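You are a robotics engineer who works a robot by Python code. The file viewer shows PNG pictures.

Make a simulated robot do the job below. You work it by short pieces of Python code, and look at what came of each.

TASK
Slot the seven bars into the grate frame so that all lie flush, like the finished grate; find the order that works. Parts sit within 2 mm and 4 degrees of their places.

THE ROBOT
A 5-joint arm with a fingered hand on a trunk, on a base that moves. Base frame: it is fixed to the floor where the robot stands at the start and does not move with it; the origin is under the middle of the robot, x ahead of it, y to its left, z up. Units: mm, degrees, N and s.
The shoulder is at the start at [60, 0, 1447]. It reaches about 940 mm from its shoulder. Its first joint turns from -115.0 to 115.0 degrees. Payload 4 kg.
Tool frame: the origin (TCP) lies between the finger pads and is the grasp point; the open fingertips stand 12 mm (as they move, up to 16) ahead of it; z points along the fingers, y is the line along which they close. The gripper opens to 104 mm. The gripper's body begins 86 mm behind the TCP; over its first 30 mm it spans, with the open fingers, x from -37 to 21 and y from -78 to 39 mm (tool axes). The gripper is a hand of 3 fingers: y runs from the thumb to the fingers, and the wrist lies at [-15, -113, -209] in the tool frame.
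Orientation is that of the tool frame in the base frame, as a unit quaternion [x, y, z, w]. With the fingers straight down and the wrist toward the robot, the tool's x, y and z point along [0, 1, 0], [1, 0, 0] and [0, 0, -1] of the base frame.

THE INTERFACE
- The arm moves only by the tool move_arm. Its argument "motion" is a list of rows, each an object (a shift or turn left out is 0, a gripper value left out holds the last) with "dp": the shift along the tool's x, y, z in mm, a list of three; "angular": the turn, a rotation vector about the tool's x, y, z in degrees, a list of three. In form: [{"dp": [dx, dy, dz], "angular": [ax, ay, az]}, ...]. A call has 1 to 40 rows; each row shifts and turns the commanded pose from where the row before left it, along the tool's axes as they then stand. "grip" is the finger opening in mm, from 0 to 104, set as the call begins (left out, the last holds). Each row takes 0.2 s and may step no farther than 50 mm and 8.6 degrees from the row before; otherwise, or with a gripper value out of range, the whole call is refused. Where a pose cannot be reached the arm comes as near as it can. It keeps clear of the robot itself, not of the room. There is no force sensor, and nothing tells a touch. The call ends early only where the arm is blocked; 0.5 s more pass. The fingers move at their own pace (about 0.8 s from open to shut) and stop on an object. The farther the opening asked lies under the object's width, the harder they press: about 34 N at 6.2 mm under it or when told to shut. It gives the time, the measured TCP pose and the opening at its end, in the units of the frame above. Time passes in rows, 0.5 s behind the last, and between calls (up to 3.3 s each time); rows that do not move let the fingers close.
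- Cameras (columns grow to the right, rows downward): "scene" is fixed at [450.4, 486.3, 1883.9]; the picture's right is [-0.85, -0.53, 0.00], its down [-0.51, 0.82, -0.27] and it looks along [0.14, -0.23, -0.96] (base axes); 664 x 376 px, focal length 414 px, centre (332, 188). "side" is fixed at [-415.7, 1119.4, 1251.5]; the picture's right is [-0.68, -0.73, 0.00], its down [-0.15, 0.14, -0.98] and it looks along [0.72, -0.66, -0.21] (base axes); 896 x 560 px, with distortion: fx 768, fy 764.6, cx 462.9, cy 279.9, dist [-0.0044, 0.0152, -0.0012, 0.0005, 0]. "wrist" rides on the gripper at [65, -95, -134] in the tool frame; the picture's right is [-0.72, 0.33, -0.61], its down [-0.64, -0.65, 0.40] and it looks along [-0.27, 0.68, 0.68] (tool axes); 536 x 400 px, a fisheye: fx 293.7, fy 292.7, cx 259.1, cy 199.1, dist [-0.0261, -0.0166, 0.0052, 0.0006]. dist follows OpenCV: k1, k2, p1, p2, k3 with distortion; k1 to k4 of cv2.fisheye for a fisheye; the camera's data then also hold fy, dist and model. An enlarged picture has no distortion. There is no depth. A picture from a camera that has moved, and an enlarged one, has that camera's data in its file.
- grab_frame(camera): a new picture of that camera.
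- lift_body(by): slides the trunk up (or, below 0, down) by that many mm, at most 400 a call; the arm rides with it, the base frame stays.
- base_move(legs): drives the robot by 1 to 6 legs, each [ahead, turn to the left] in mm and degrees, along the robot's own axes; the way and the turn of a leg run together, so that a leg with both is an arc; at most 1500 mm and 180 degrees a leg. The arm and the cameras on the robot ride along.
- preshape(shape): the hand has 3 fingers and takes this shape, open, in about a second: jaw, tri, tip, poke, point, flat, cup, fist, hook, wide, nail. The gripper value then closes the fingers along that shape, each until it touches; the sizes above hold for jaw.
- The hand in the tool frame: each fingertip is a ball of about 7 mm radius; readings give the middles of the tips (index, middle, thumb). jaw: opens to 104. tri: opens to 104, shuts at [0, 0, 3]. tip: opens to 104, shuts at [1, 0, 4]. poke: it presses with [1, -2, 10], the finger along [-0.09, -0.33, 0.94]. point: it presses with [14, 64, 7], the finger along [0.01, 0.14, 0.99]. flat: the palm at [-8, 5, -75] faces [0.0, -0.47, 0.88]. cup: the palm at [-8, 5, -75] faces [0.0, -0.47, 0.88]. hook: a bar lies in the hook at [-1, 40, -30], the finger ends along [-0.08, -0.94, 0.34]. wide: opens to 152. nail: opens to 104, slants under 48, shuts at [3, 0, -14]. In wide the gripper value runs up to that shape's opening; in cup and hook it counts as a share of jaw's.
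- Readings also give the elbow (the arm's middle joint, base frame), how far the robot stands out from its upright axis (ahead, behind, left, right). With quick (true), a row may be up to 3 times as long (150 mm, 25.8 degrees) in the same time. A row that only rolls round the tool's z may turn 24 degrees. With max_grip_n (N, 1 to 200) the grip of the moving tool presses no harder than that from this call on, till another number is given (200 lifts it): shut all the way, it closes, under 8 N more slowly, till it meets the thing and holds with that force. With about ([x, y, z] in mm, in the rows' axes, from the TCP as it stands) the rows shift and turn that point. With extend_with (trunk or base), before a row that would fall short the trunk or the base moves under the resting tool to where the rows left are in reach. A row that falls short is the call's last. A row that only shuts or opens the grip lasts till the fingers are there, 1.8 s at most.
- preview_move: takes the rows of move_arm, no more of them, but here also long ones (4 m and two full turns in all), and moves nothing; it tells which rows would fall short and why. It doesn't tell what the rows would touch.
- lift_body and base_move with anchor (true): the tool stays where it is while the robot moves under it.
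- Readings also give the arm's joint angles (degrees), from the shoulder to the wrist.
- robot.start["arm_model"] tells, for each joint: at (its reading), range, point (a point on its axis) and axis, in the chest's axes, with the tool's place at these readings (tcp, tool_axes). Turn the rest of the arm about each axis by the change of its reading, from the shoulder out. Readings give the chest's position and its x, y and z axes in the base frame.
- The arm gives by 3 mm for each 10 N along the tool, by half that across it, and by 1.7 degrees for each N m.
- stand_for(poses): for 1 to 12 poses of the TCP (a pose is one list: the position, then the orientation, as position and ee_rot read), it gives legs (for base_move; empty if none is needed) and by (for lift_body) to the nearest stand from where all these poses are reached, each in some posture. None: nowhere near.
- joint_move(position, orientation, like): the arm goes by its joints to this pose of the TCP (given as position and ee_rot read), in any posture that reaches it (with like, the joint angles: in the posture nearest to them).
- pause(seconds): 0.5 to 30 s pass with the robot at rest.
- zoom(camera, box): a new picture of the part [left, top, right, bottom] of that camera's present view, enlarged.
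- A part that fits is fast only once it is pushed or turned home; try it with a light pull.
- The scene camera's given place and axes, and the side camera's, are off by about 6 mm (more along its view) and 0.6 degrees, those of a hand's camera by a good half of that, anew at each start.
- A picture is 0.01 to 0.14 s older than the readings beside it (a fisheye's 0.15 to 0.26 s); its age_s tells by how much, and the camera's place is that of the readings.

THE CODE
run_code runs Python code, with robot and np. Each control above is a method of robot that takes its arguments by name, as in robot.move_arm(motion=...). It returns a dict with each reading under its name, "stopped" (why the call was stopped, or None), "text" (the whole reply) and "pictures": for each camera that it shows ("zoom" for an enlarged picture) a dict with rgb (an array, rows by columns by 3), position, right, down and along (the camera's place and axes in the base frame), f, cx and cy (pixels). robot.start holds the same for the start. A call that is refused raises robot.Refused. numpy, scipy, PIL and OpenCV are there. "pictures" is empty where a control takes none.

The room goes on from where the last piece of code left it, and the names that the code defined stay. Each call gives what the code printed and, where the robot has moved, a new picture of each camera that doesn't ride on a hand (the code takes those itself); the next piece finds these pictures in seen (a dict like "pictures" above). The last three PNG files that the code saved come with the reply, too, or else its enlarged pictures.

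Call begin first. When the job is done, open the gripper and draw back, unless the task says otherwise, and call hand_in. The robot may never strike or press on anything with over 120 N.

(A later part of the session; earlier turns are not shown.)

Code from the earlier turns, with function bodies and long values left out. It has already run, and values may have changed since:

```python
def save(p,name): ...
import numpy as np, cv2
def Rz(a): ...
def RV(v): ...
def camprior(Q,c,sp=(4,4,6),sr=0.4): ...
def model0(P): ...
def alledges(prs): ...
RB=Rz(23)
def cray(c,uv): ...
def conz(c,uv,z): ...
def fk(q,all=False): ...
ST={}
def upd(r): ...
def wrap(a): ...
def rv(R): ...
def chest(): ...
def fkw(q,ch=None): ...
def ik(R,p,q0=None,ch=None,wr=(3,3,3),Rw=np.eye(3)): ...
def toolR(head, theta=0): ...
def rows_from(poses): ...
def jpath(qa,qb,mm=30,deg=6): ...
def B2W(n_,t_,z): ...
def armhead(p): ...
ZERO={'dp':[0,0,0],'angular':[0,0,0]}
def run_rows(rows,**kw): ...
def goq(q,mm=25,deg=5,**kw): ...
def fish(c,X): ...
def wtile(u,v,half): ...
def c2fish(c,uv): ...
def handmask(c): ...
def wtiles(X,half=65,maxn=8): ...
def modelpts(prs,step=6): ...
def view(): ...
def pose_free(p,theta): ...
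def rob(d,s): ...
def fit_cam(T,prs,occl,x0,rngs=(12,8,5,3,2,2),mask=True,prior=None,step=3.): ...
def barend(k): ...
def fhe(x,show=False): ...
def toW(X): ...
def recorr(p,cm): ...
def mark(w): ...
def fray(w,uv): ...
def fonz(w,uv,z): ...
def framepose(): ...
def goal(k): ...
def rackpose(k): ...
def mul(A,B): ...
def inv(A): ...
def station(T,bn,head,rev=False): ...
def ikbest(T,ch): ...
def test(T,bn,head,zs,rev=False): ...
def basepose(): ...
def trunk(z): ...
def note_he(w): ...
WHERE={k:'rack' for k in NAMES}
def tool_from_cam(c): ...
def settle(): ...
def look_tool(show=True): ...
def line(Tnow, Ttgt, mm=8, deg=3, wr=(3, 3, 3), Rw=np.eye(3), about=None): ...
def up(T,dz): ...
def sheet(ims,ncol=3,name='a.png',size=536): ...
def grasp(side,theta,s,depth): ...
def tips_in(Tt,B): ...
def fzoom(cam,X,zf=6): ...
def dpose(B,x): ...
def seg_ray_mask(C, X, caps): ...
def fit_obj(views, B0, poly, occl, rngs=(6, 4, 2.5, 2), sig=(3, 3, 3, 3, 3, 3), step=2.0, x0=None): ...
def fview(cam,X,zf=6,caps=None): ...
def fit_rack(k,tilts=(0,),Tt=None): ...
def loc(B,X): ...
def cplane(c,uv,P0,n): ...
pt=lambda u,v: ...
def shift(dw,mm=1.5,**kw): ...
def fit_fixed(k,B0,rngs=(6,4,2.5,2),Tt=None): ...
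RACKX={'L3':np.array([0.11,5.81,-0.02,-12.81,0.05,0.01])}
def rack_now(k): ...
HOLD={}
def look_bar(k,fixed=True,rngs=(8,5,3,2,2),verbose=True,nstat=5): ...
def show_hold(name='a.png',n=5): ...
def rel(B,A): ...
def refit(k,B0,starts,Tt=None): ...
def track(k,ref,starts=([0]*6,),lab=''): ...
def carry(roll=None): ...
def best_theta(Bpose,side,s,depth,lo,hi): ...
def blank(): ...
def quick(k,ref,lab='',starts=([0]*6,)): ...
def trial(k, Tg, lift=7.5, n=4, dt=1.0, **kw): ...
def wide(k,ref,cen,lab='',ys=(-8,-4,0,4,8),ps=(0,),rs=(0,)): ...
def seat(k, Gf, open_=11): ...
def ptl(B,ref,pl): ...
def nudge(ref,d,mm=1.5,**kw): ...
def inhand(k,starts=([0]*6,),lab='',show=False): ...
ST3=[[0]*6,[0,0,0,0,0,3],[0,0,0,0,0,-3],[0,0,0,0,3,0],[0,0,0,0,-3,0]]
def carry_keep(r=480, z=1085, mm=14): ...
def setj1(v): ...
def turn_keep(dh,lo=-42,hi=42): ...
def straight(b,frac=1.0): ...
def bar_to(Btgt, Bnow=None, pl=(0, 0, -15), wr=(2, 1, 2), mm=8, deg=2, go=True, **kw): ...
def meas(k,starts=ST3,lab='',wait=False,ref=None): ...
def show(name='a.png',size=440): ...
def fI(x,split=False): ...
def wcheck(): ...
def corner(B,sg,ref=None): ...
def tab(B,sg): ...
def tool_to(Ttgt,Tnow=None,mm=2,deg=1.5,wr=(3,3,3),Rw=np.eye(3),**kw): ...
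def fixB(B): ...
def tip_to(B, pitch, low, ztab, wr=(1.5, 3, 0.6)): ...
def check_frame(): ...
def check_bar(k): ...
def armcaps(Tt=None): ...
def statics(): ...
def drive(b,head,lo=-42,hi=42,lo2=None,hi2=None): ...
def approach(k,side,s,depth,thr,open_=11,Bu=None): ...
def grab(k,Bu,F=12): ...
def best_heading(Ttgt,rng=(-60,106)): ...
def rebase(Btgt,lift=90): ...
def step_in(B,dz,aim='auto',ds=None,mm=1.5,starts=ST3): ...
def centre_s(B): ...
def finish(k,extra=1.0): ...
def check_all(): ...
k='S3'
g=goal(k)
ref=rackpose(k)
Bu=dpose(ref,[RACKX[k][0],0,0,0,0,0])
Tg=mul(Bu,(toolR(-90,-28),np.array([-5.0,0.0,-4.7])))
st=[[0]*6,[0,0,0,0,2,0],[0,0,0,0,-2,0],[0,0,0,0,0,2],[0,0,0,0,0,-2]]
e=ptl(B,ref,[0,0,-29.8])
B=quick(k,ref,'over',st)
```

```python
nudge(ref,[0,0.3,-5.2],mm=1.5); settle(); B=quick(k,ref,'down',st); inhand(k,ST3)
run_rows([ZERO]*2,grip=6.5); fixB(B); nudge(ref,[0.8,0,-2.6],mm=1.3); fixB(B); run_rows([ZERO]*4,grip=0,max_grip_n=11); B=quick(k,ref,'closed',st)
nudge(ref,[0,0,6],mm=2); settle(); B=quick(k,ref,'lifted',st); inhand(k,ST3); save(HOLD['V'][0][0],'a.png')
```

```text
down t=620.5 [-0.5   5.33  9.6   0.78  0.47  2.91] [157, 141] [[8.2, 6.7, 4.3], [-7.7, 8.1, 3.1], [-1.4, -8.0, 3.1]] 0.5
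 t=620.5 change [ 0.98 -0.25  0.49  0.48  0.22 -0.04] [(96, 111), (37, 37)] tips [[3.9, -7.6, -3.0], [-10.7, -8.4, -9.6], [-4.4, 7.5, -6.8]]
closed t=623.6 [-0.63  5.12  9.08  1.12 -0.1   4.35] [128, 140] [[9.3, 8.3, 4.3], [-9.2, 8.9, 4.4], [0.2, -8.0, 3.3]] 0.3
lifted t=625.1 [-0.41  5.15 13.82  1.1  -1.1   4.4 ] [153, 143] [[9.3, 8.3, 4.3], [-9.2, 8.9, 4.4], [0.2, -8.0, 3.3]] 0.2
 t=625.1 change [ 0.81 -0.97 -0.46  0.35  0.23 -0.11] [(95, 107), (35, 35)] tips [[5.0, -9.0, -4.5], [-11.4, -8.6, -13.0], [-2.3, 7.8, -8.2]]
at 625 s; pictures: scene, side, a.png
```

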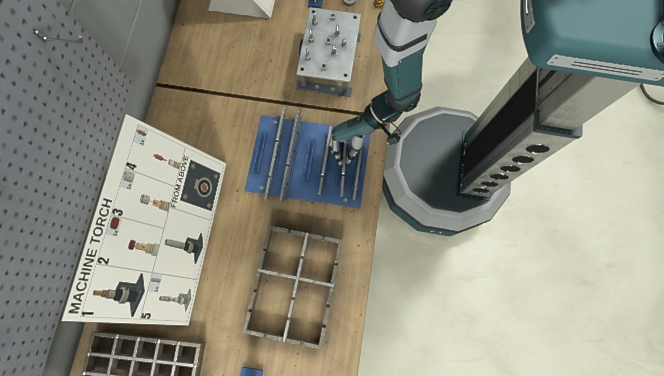

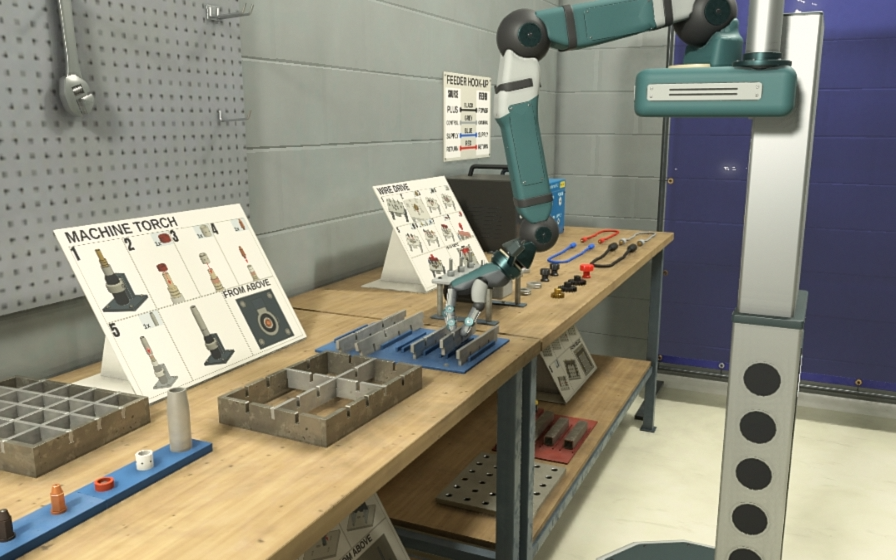

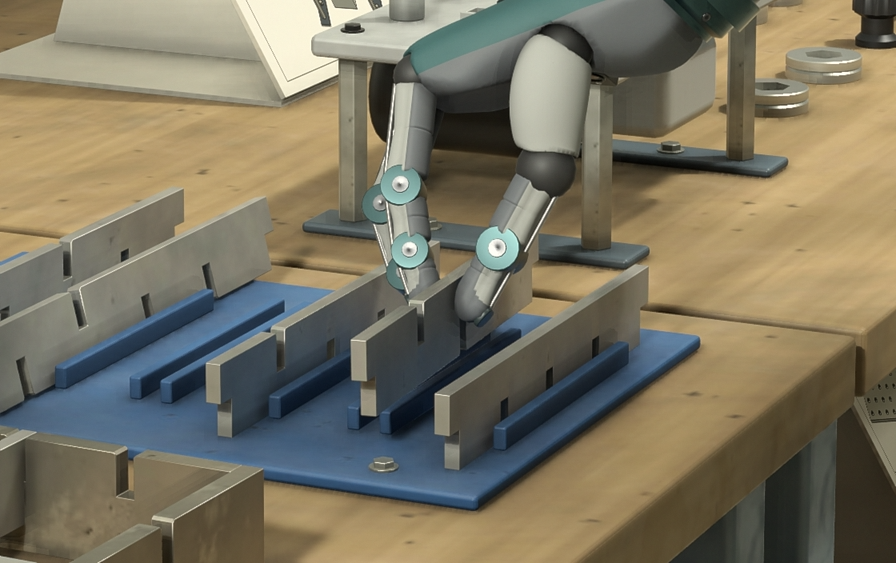

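```python
shift([0,0,50],mm=6); shift([0,0,60],mm=12); carry_keep(r=470,z=1085); inhand(k,ST3,'carry')
Tp=mul(g,grasp(-1,-33,-4,5)); b,L=station(Tp,205,23); print(np.r_[b,0]@RB,L)
turn_keep(wrap(112.6-chest()[2]),-18,42); setj1(105); inhand(k,ST3,'turned'); straight(b,0.6); inhand(k,ST3,'mid')
def plan_station(k,ori,bn=205):
    b,L=station(mul(dpose(goal(k),[0,0,20]+list(ori)),inv(HOLD['G'])),bn,23); print(ori,np.r_[b,0]@RB,'L %.0f'%L); return b,L
for ori in ([0,0,0],[0,-3,0],[2,-3,1.5],[2,-4,2.5]): plan_station(k,ori)
```

```text
carry t=631.0 change [ 0.35  0.55  0.2  -0.7   0.64 -0.81] [(83, 107), (35, 35)] tips [[5.2, -8.1, -4.4], [-10.8, -8.7, -12.9], [-2.7, 7.3, -8.3]]
[205.   923.71   0.  ] 566.5662746517773
turned t=646.1 change [ 0.63 -0.53 -0.59  0.61  1.05 -0.61] [(93, 109), (31, 36)] tips [[4.7, -7.6, -3.7], [-12.0, -8.1, -12.1], [-3.3, 7.8, -7.9]]
base [199.78 418.18   0.  ] heading 112.91
mid t=650.8 change [-0.12  0.29 -0.06 -0.35  0.1  -0.16] [(96, 108), (32, 36)] tips [[4.8, -7.8, -3.7], [-11.9, -8.4, -12.2], [-3.2, 7.5, -7.8]]
[0, 0, 0] [ 205.   1098.46    0.  ] L 720
[0, -3, 0] [ 205.   1022.29    0.  ] L 649
[2, -3, 1.5] [205.   953.31   0.  ] L 595
[2, -4, 2.5] [205.   911.13   0.  ] L 559
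at 651 s; pictures: scene, side, 1488_zoom.png, 1491_zoom.png, 1492_zoom.png
```

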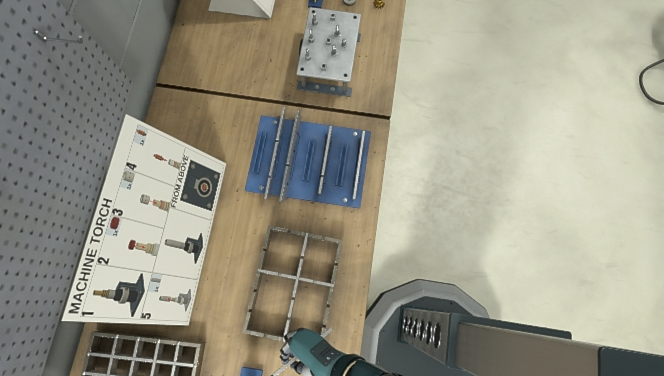

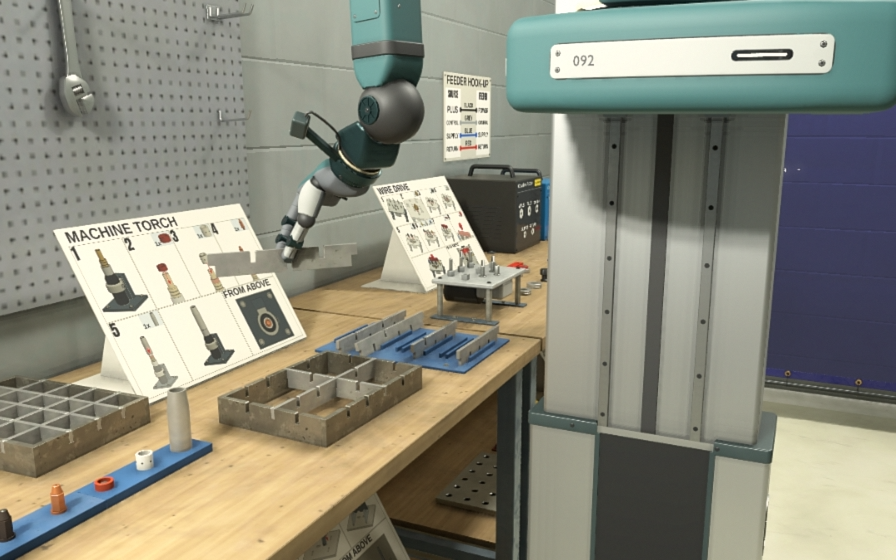

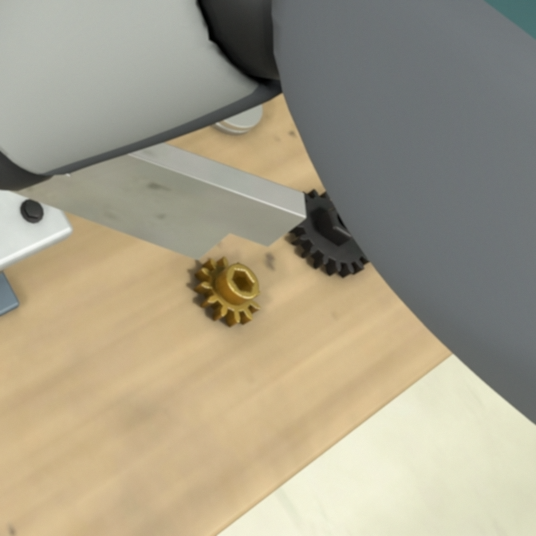

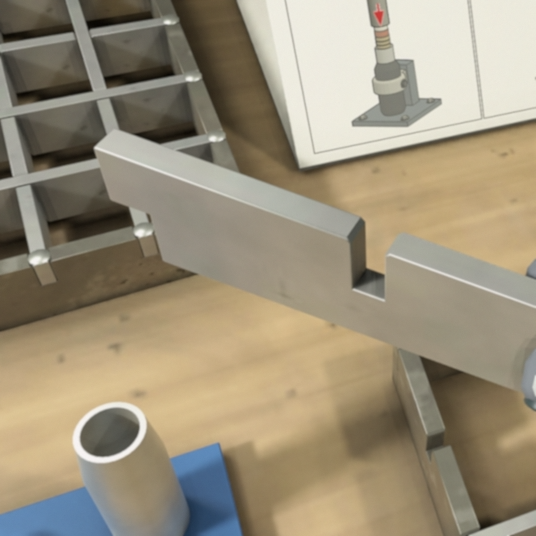

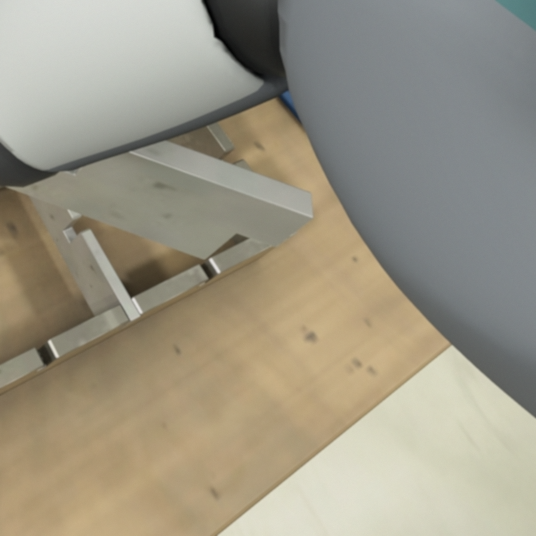

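```python
straight(B2W(206,965,0)[:2]); turn_keep(wrap(23-chest()[2]),-50,-4); inhand(k,ST3,'turned'); USE=['scene']
Tn=(ST['R'],ST['p']); rows_,ep,er,q=line(Tn,(Rz(-5)@Tn[0],B2W(660,400,1086)),mm=20); print(ep,er,q); assert np.linalg.norm(ep)<1; run_rows(rows_)
trunk(1300); inhand(k,ST3)
print(bar_to(dpose(g,[0,0,75,0,0,0]),wr=(1.3,1.2,1.7),mm=10)); print(bar_to(dpose(g,[0,0,44,0,0,0]),wr=(1.3,1.2,1.7),mm=6)); B=meas(k,wait=True); wcheck(); show()
```

```text
base [204.61 968.55   0.  ] heading 112.63
turned t=664.7 change [ 0.3  -0.21 -0.53 -0.19  0.59  0.51] [(99, 109), (31, 35)] tips [[4.5, -7.7, -3.1], [-12.1, -8.0, -11.8], [-3.3, 7.8, -7.2]]
[0.01 0.01 0.  ] [-1.13  0.79 -1.33] [ 57.81  65.19  84.13 -14.19  39.36]
 t=670.6 change [-0.1  -0.03 -0.01  0.72  0.32  0.35] [(90, 111), (30, 32)] tips [[4.6, -7.7, -3.0], [-12.0, -8.1, -11.7], [-3.1, 7.7, -7.3]]
(array([-0., -0.,  0.]), array([ 1.63, -2.74,  1.73]), array([58.35, 77.1 , 61.21, -5.51, 46.94]))
(array([-0., -0.,  0.]), array([ 1.69, -2.85,  1.8 ]), array([58.36, 81.87, 56.99, -6.09, 47.04]))
 t=674.9 cam 558/792 bar [(63, 79), (27, 28), (37, 51), (64, 75)] 
   pose [-2.7  -1.04 42.86  1.52 -2.57  1.92] 
   corners -: [-1.24 -3.07  9.19] +: [-1.51  2.62 17.02]  tabs -: [-3.63 24.01] +: [ 2.37 32.26]
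   wrist-only diff [ 0.39 -0.03 -0.04 -0.01  0.35 -0.24] tips [[4.3, -7.6, -2.7], [-12.1, -8.0, -11.7], [-3.3, 7.8, -7.2]]
at 675 s; pictures: scene, side, a.png
```

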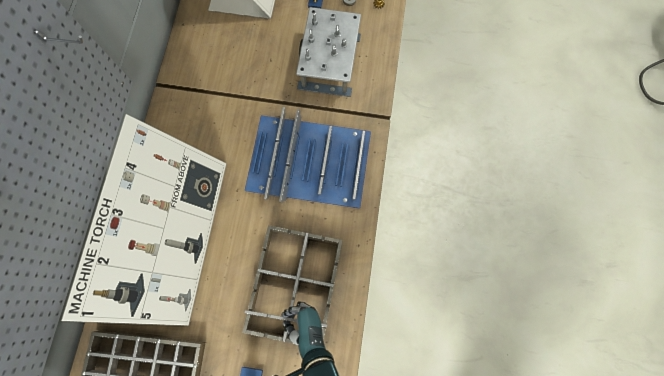

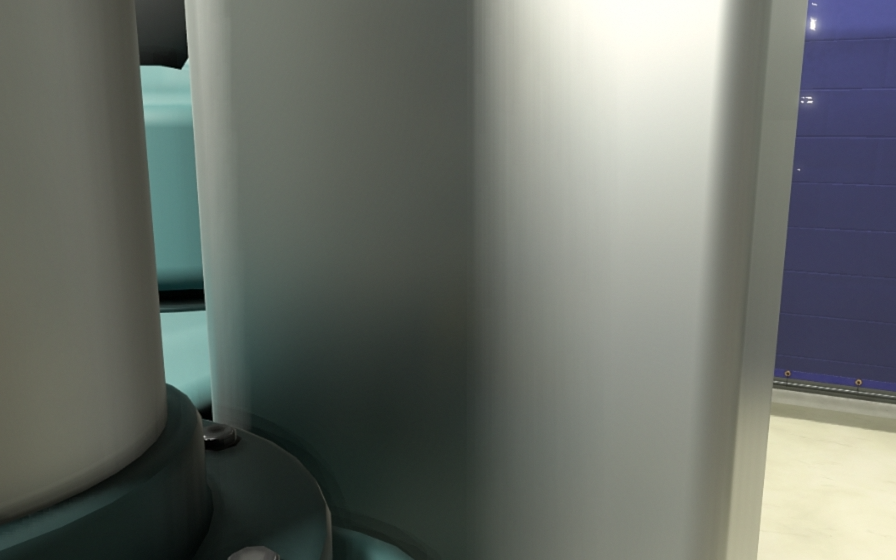

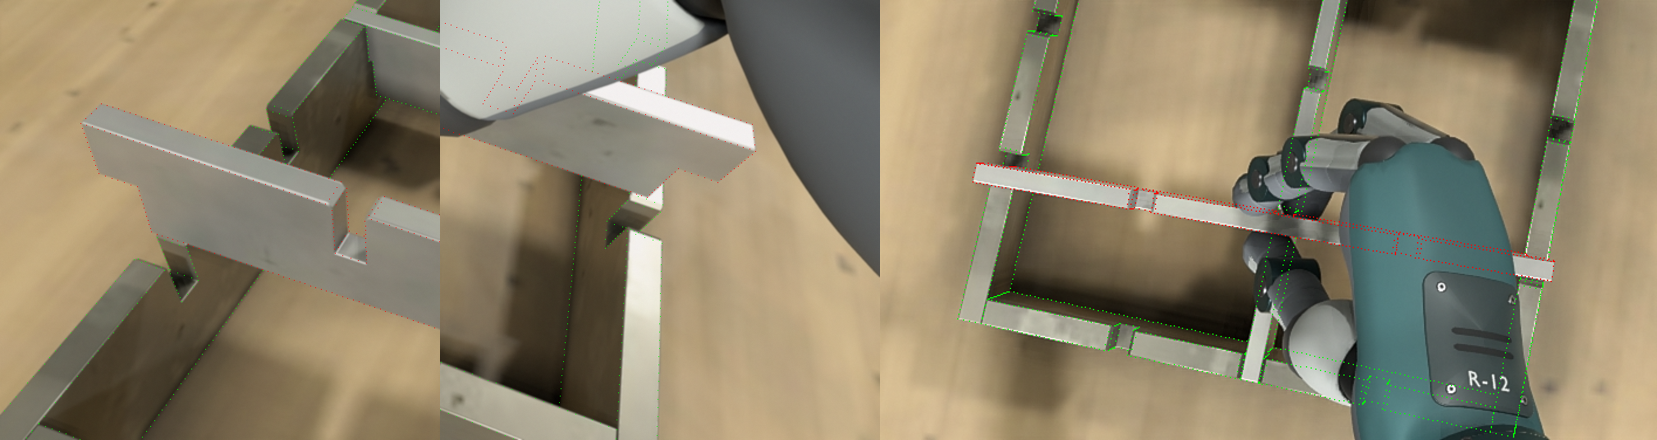

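```python
B=step_in(B,-10.5,'mid',mm=2.5); B=step_in(B,-8.5,'mid',mm=2); show()
```

```text
-> ds 1.38 dy 0.63 dz -10.50 (mid)
 t=677.6 cam 565/780 bar [(62, 80), (26, 28), (37, 51), (66, 72)] 
   pose [-1.81  0.34 33.38  1.37 -2.52  2.41] 
   corners -: [-0.35 -2.5  -0.22] +: [-0.67  4.66  7.46]  tabs -: [-3.06 14.6 ] +: [ 4.48 22.69]
  -> ds 0.51 dy -0.71 dz -8.50 (mid)
 t=680.0 cam 530/717 bar [(60, 81), (22, 27), (35, 52), (77, 89)] 
   pose [-0.36  0.32 25.22 -0.68 -2.01  2.52] 
   corners -: [ 0.83 -3.83 -7.57] +: [ 0.55  3.81 -1.55]  tabs -: [-3.87  7.31] +: [ 4.18 13.65]
at 680 s; pictures: scene, side, a.png
```

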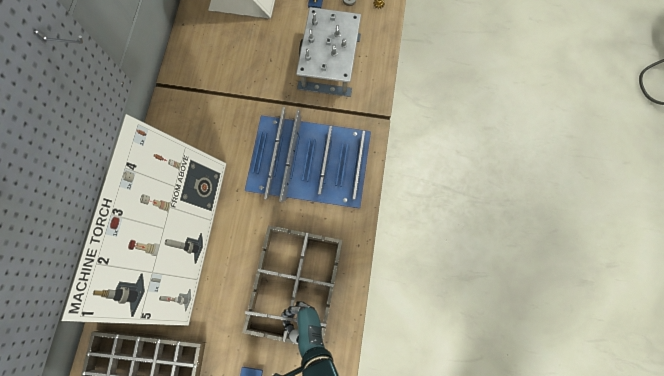

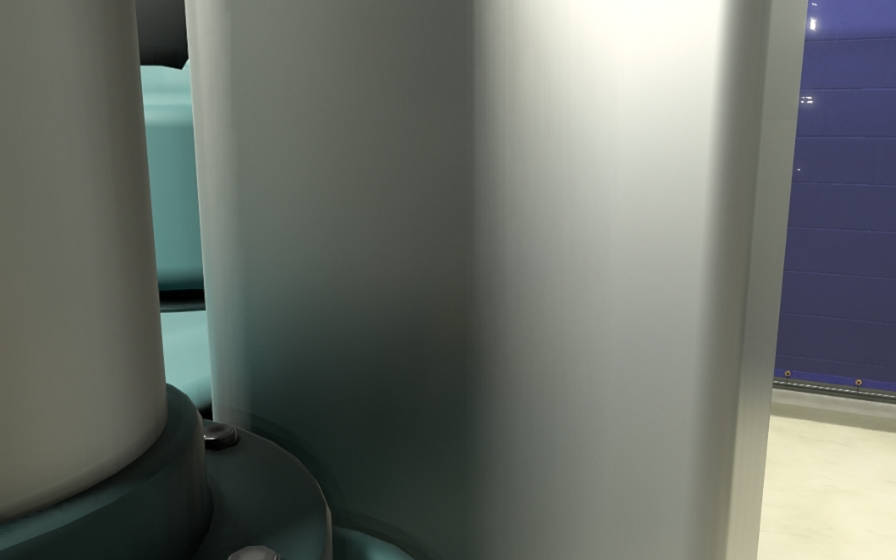

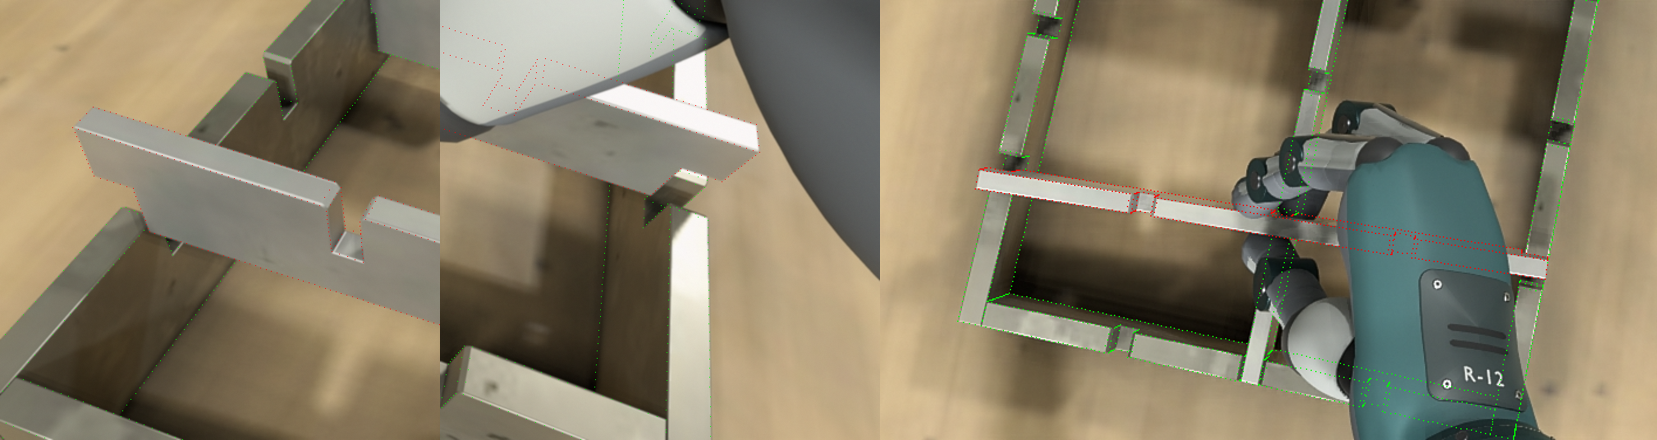

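```python
B=step_in(B,-8.3,'mid',ds=-0.6,mm=1.5); print(tips_in(HOLD['Tt'],B),ST['r']['fingertips'])
run_rows([ZERO]*2,grip=7); fixB(dpose(g,[0,0,15,0,0,rel(B,g)[5]])); B=meas(k,wait=True,lab='loose'); show()
```

```text
-> ds -0.60 dy -0.15 dz -8.30 (mid)
 t=682.4 cam 514/686 bar [(63, 77), (30, 32), (35, 48), (71, 83)] 
   pose [-1.06 -0.39 19.25 -1.7  -1.93 -1.6 ] 
   corners -: [  0.02   1.08 -13.46] +: [-0.15 -3.66 -7.58]  tabs -: [1.66 1.41] +: [-3.33  7.61]
[[  4.54  -7.17  -4.68]
 [-11.05  -7.8  -11.96]
 [ -3.42   6.75  -6.46]] [[9.0, 6.1, 4.8], [-8.1, 7.1, 3.1], [0.9, -7.7, 2.7]]
loose t=684.2 cam 502/674 bar [(68, 83), (33, 33), (72, 82)] 
   pose [-0.52  0.83 15.06 -0.28  0.   -3.09] 
   corners -: [ -0.4    5.35 -14.75] +: [ -0.65  -3.97 -14.73]  tabs -: [5.67 0.3 ] +: [-4.15  0.32]
at 684 s; pictures: scene, side, a.png
```

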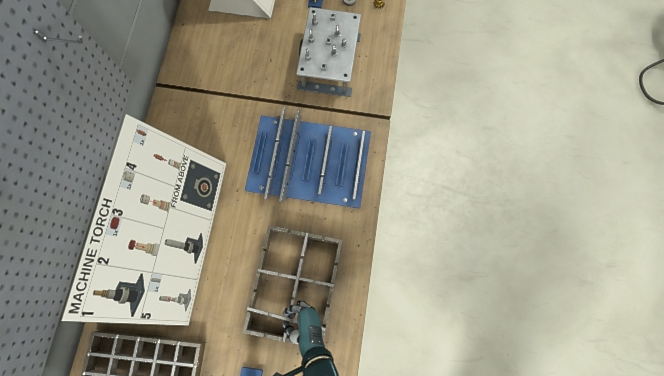

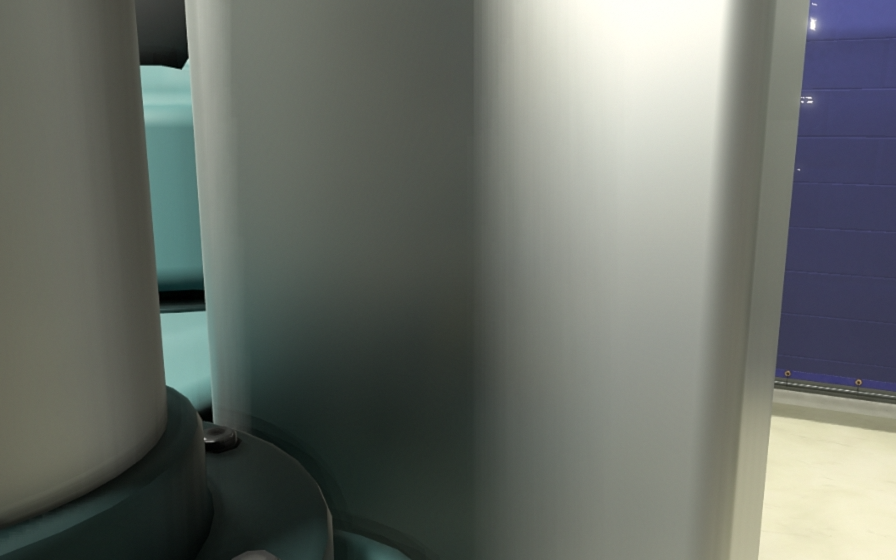

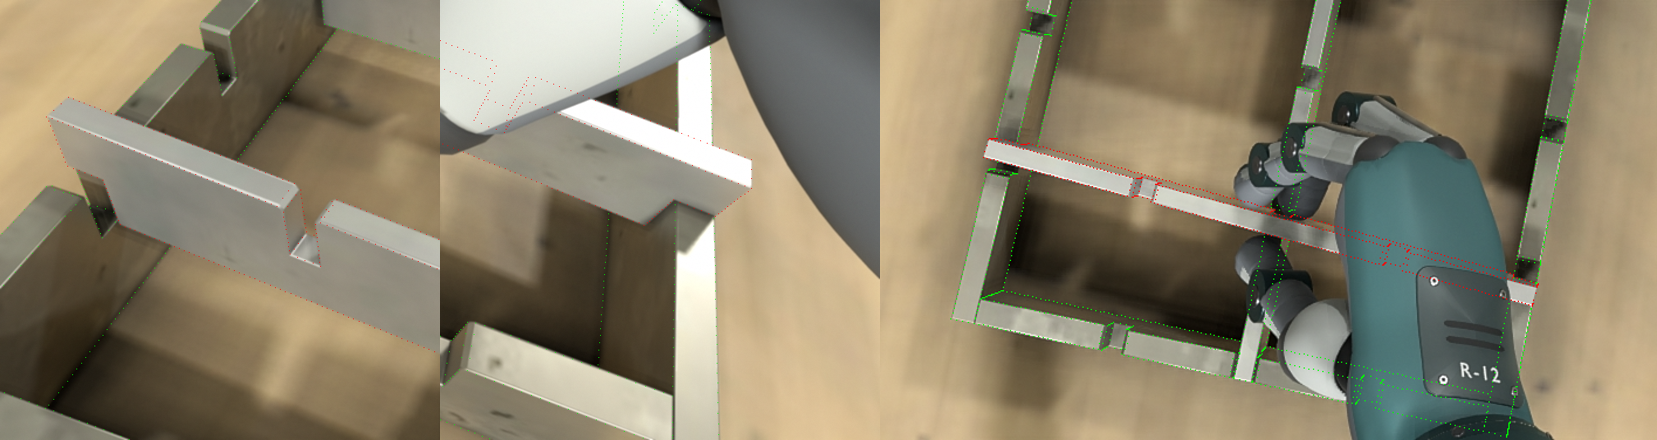

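```python
def regrip(k,B,side,s,depth,thr,F=11,rise=4,yaw=0.):
    g=goal(k); run_rows([ZERO]*2,grip=11); nudge(g,[0,0,rise],mm=2); fixB(B); B=meas(k,wait=True,lab='open')
    c=ptl(B,g,[s,0,0]); Bh=(g[0]@Rz(yaw),g[1]+g[0]@c-g[0]@Rz(yaw)@[s,0,0]); th=best_theta(Bh,side,s,depth,*thr); Tg=mul(Bh,grasp(side,th,s,depth)); Tg=(Tg[0],Tg[1]-g[0]@[0,0.5*side,0])
    dz=(HOLD['Tt'][1]-Tg[1])[2]; print('theta',th,tool_to(up(Tg,max(dz,0)),mm=3)); fixB(B); B=meas(k,wait=True,lab='over')
    tool_to(Tg,mm=2); fixB(B); run_rows([ZERO]*4,grip=0,max_grip_n=F); B=meas(k,wait=True,lab='closed'); print(tips_in(HOLD['Tt'],B).round(1).tolist()); return B
B=regrip(k,B,-1,-26,5.5,(-45,-20)); nudge(g,[0.4,0,2.5]); B=meas(k,wait=True,lab='lifted'); show()
```

```text
open t=686.3 cam 537/717 bar [(66, 80), (33, 35), (71, 84)] 
   pose [-0.46  0.88 15.15 -0.25  0.06 -3.15] 
   corners -: [ -0.36   5.5  -14.56] +: [ -0.62  -4.   -14.74]  tabs -: [5.82 0.49] +: [-4.19  0.31]
theta -29.0 [ 0.07 -0.05  0.09]
over t=688.6 cam 699/923 bar [(72, 88), (23, 23), (44, 57), (82, 94)] 
   pose [-0.5   0.89 15.1  -0.33  0.04 -3.14] 
   corners -: [ -0.4    5.45 -14.66] +: [ -0.65  -4.01 -14.74]  tabs -: [5.79 0.39] +: [-4.18  0.31]
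closed t=691.8 cam 670/910 bar [(73, 87), (22, 22), (40, 55), (89, 102)] 
   pose [-0.49  1.73 15.13 -0.84  0.1  -2.7 ] 
   corners -: [ -0.45   5.36 -14.55] +: [ -0.65  -2.78 -14.79]  tabs -: [5.8  0.51] +: [-2.78  0.25]
[[-16.4, -8.5, -5.1], [-32.8, -8.6, -12.4], [-25.0, 7.6, -7.2]]
lifted t=693.0 cam 690/915 bar [(74, 85), (20, 21), (43, 57), (94, 107)] 
   pose [ 0.45  3.15 17.   -0.72  1.19 -0.46] 
   corners -: [ -0.14   3.48 -11.01] +: [ -0.19   2.07 -14.57]  tabs -: [3.71 4.13] +: [2.23 0.38]
at 693 s; pictures: scene, side, a.png
```

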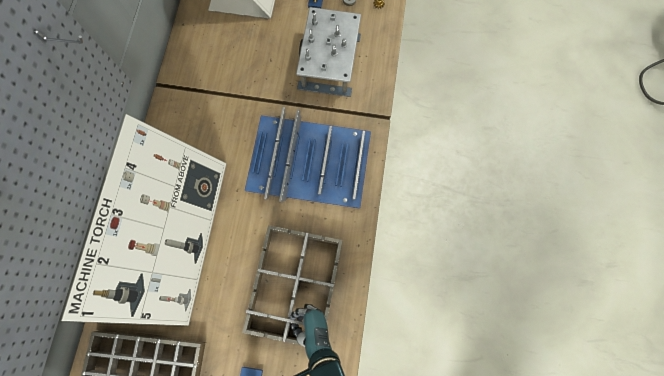

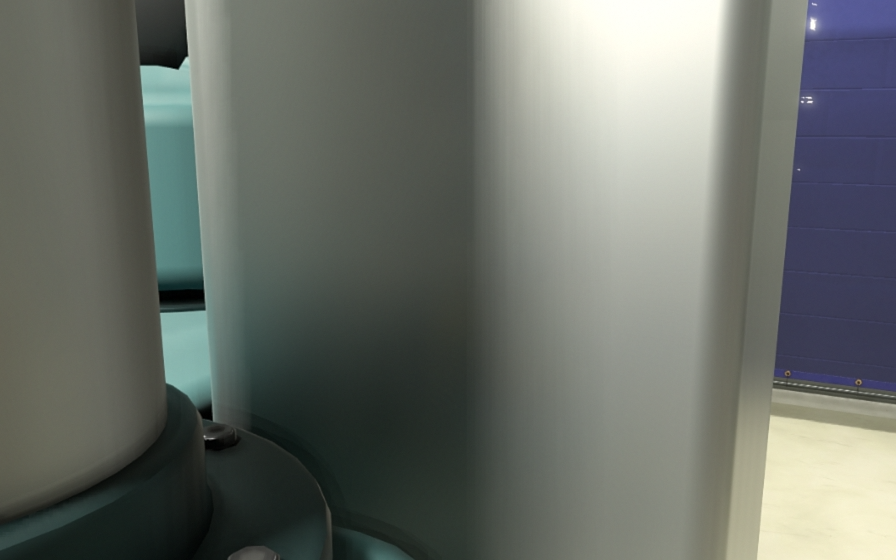

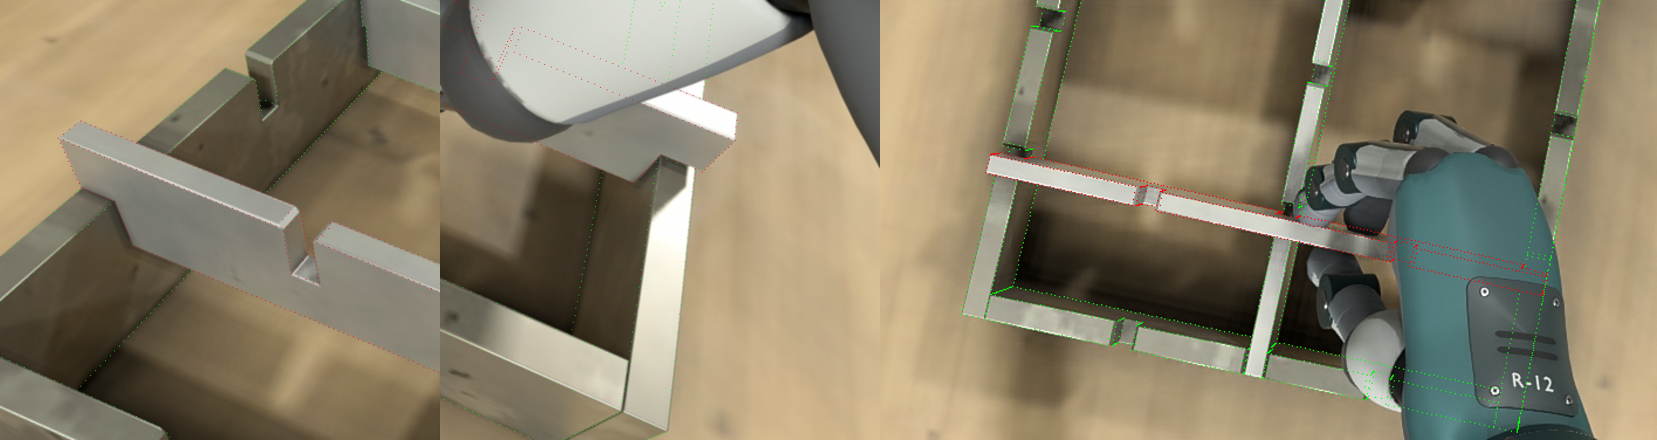

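```python
STP=[[0]*6,[0,0,-1,0,2.5,0],[0,0,1,0,-2.5,0],[0,0,0,0,0,2.5],[0,0,0,0,0,-2.5],[0,0,-2,0,5,0]]
def hand_y(B,s):
    return ptl(B,goal(HOLD['k']),[s,0,-14.75])[1]
nudge(g,[0,-hand_y(B,-25),0],mm=1); B=meas(k,wait=True,starts=STP); show()
```

```text
t=694.5 cam 694/929 bar [(63, 79), (13, 17), (44, 60), (74, 93)] 
   pose [ 0.15 -0.42 14.46 -0.05  6.39  0.16] 
   corners -: [-2.63 -0.69 -5.55] +: [ -3.71  -0.2  -24.77]  tabs -: [-0.69  9.92] +: [ -0.18 -10.33]
at 695 s; pictures: scene, side, a.png
```

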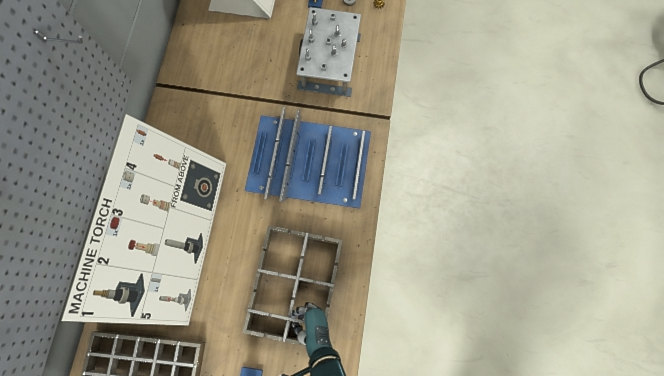

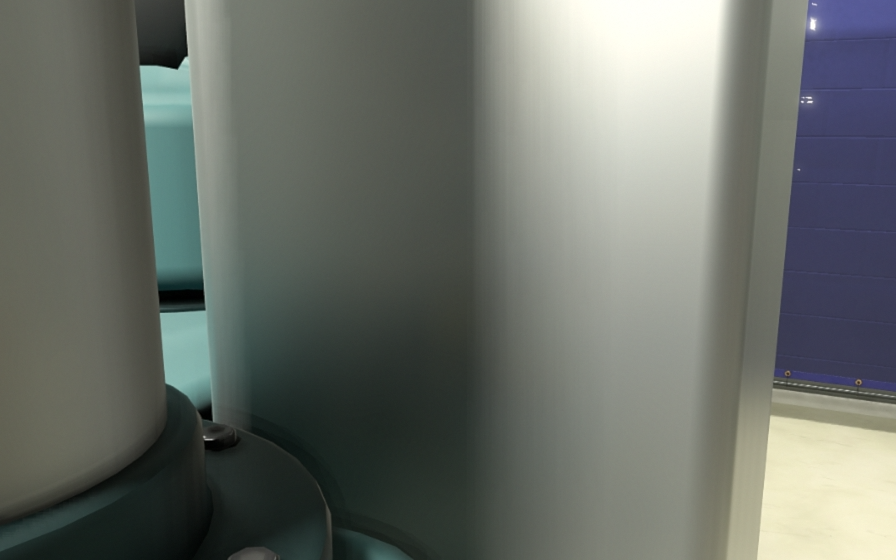

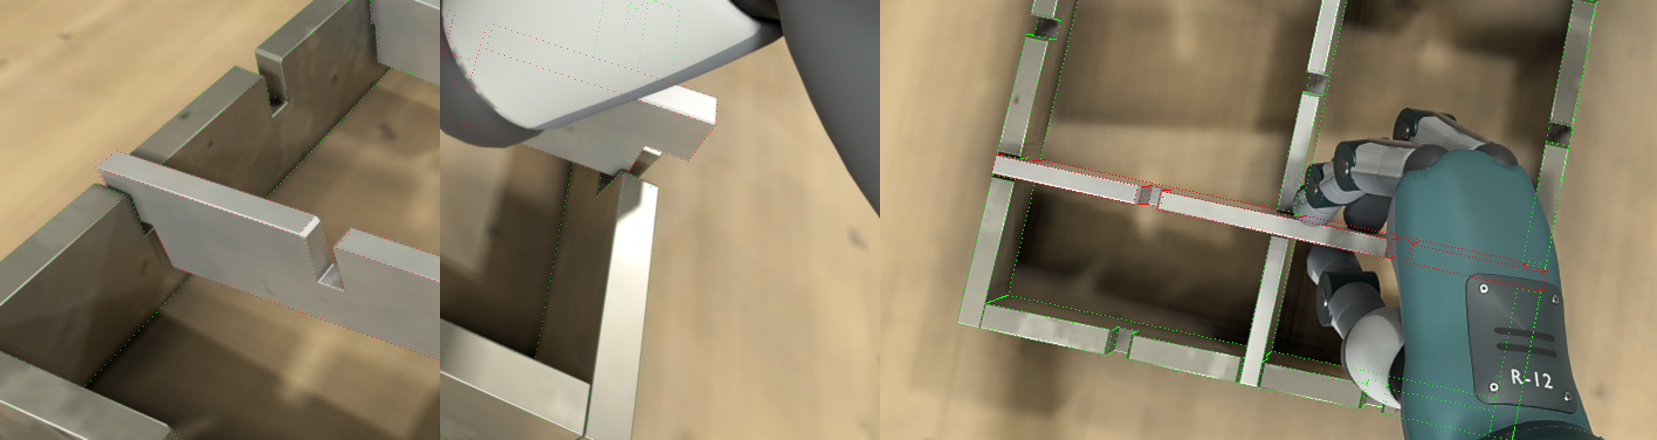

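```python
def cross_s(B,sc):
    # lengthwise offset of the notch mouth at the crossing sc
    return ptl(B,goal(HOLD['k']),[sc,0,-29.8])-[sc,0,0]
print(cross_s(B,-5)); nudge(g,[2.6,0.35,0],mm=1); B=meas(k,wait=True,starts=STP); print(cross_s(B,-5))
nudge(g,[-cross_s(B,-5)[0]*0.6,0,-4.5],mm=1); B=meas(k,wait=True,starts=STP); print(cross_s(B,-5)); show()
```

```text
[ -3.14  -0.46 -14.6 ]
 t=695.9 cam 680/903 bar [(66, 80), (12, 19), (43, 58), (70, 95)] 
   pose [ 2.98  0.14 13.68 -0.02  7.4   0.01] 
   corners -: [-0.14  0.12 -4.74] +: [ -1.58   0.13 -27.  ]  tabs -: [ 0.13 10.78] +: [  0.14 -12.67]
[ -0.82   0.13 -15.22]
 t=697.6 cam 674/884 bar [(66, 81), (13, 19), (42, 56), (68, 92)] 
   pose [ 2.66  0.27 10.08  0.19  6.23 -0.11] 
   corners -: [ -0.06   0.52 -10.16] +: [ -1.09   0.22 -28.92]  tabs -: [0.48 5.3 ] +: [  0.16 -14.46]
[ -0.55   0.38 -19.  ]
at 698 s; pictures: scene, side, a.png
```

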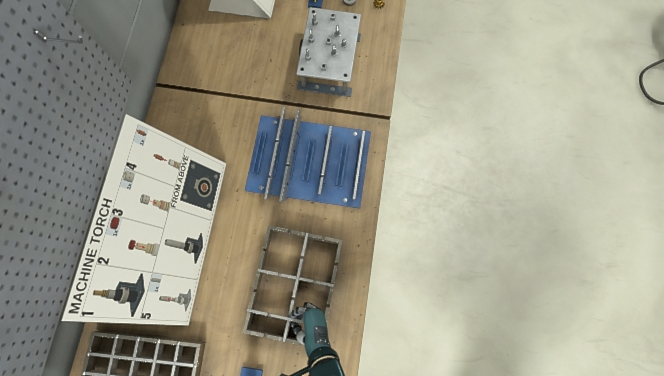

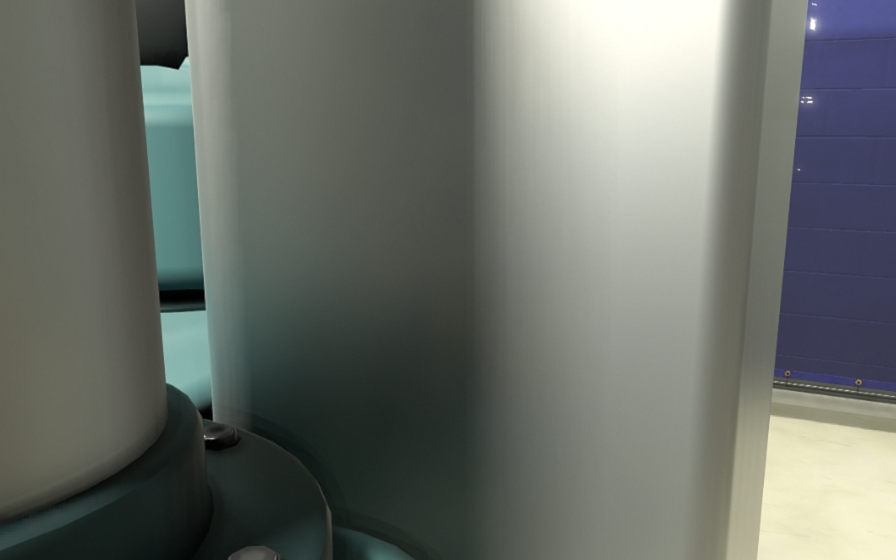

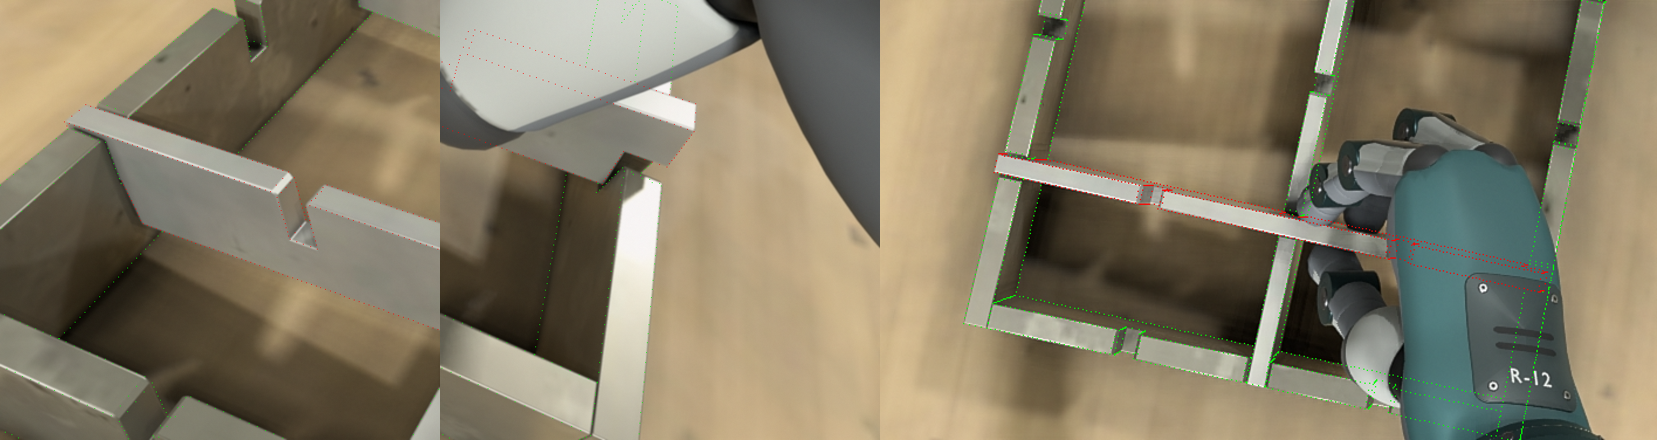

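```python
def settle_in(k,B,s,steps=2):
    g=goal(k)
    for i in range(steps):
        e=ptl(B,g,[s,0,-7])-[s,0,-7]; f=1/(steps-i); r_=rel(B,g)
        nudge(g,[-e[0]*f,-e[1],-e[2]*f],mm=1.0); B=meas(k,wait=True,starts=[[0,0,0,0,-r_[4]*f,0]]+STP)
    return B
B=settle_in(k,B,-25); show()
```

```text
t=699.7 cam 672/902 bar [(64, 77), (14, 19), (43, 55), (80, 97)] 
   pose [ 2.    0.24  7.63 -0.7   4.68  0.19] 
   corners -: [ -0.14  -0.37 -15.02] +: [ -0.72   0.11 -29.12]  tabs -: [-0.2   0.35] +: [  0.31 -14.5 ]
 t=702.3 cam 625/893 bar [(64, 82), (13, 14), (40, 51), (72, 95)] 
   pose [-0.01  0.11 -0.45 -0.46 -0.35  0.19] 
   corners -: [  0.18  -0.41 -30.77] +: [  0.17   0.15 -29.72]  tabs -: [ -0.3  -15.75] +: [  0.29 -14.65]
at 702 s; pictures: scene, side, a.png
```

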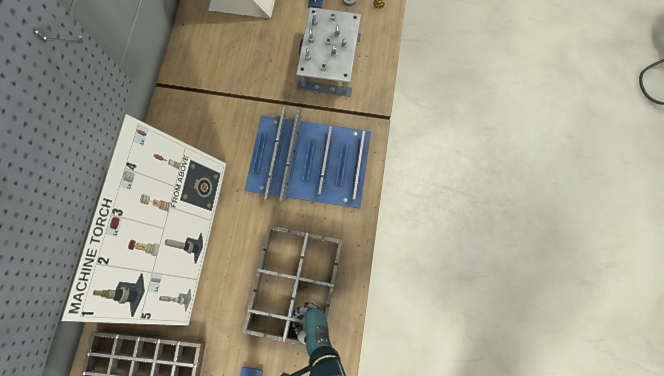

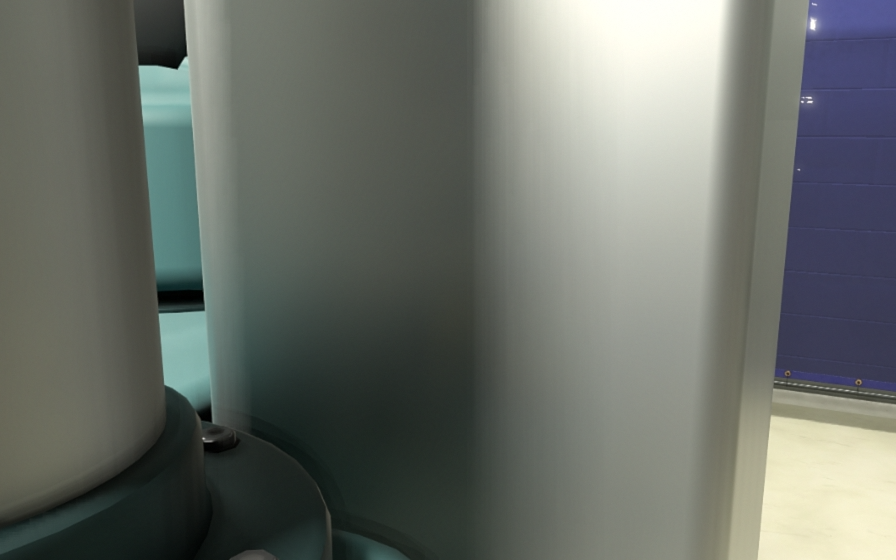

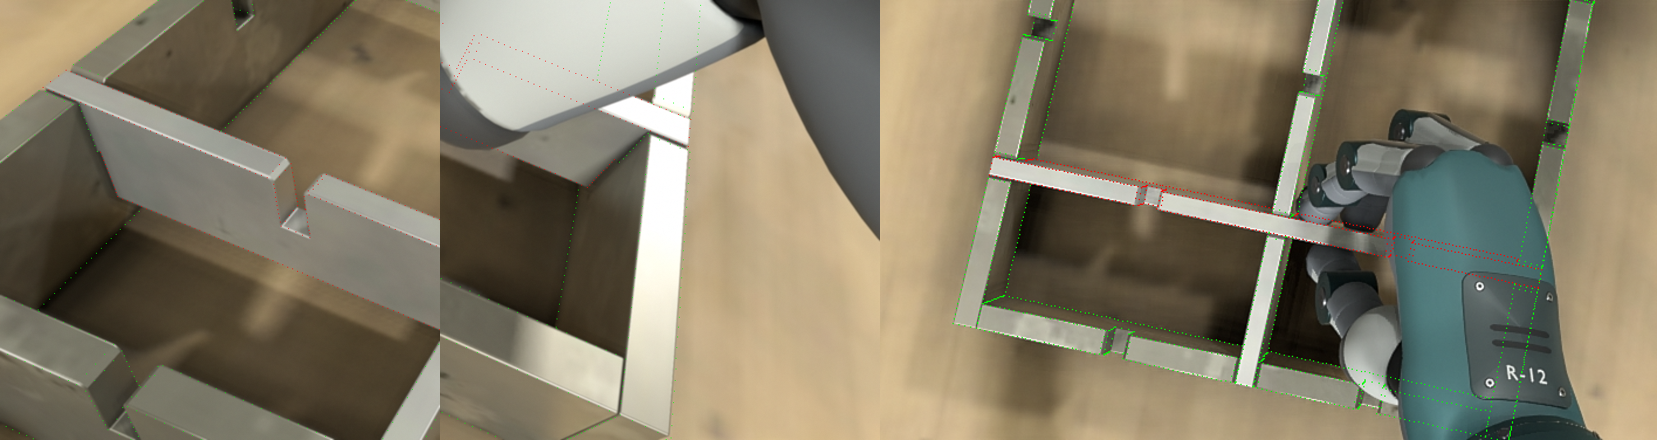

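```python
finish('S3',0.0); trunk(1447); carry_keep(r=470,z=1085)
k='L2'; g=goal(k); USE=['scene','side']
Gg=grasp(-1,-12,-0.5,5.5); test(mul(rackpose(k),Gg),195,23,1447); test(mul(g,Gg),200,23,1300,True)
b,L=station(mul(rackpose(k),Gg),195,23); drive(b,23,-50,-4,-25,30)
check_all(); save(fzoom('side',framepose()[1],zf=4),'a.png')
```

```text
base [ 195.   -256.56    0.  ] L 458 q [-15.35  94.03  72.01 -24.67  19.46] err 0.00 0.01
  base [200.   169.66   0.  ] L 610 q [ -12.93   85.5    51.68   81.47 -160.54] err 0.00 0.00
base [ 198.49 -269.48    0.  ] heading 112.99
base [ 198.64 -269.87    0.  ] want [ 195.   -256.56    0.  ] heading 23.72
frame moved [-0.06  0.    0.01] [508, 530, 881]
L1 vs goal [-0.05 -0.07 -0.16  0.53 -0.01 -0.09] [(216, 237), (198, 224), (125, 150), (107, 120)]
S1 vs goal [-0.29  0.36 -0.15 -1.36 -0.01  0.  ] [(206, 235), (192, 217), (196, 229), (205, 234)]
S3 vs goal [ 0.1   0.25 -0.14 -0.1  -0.02  0.06] [(135, 164), (125, 151), (152, 181), (158, 187)]
at 741 s; pictures: scene, side, a.png
```

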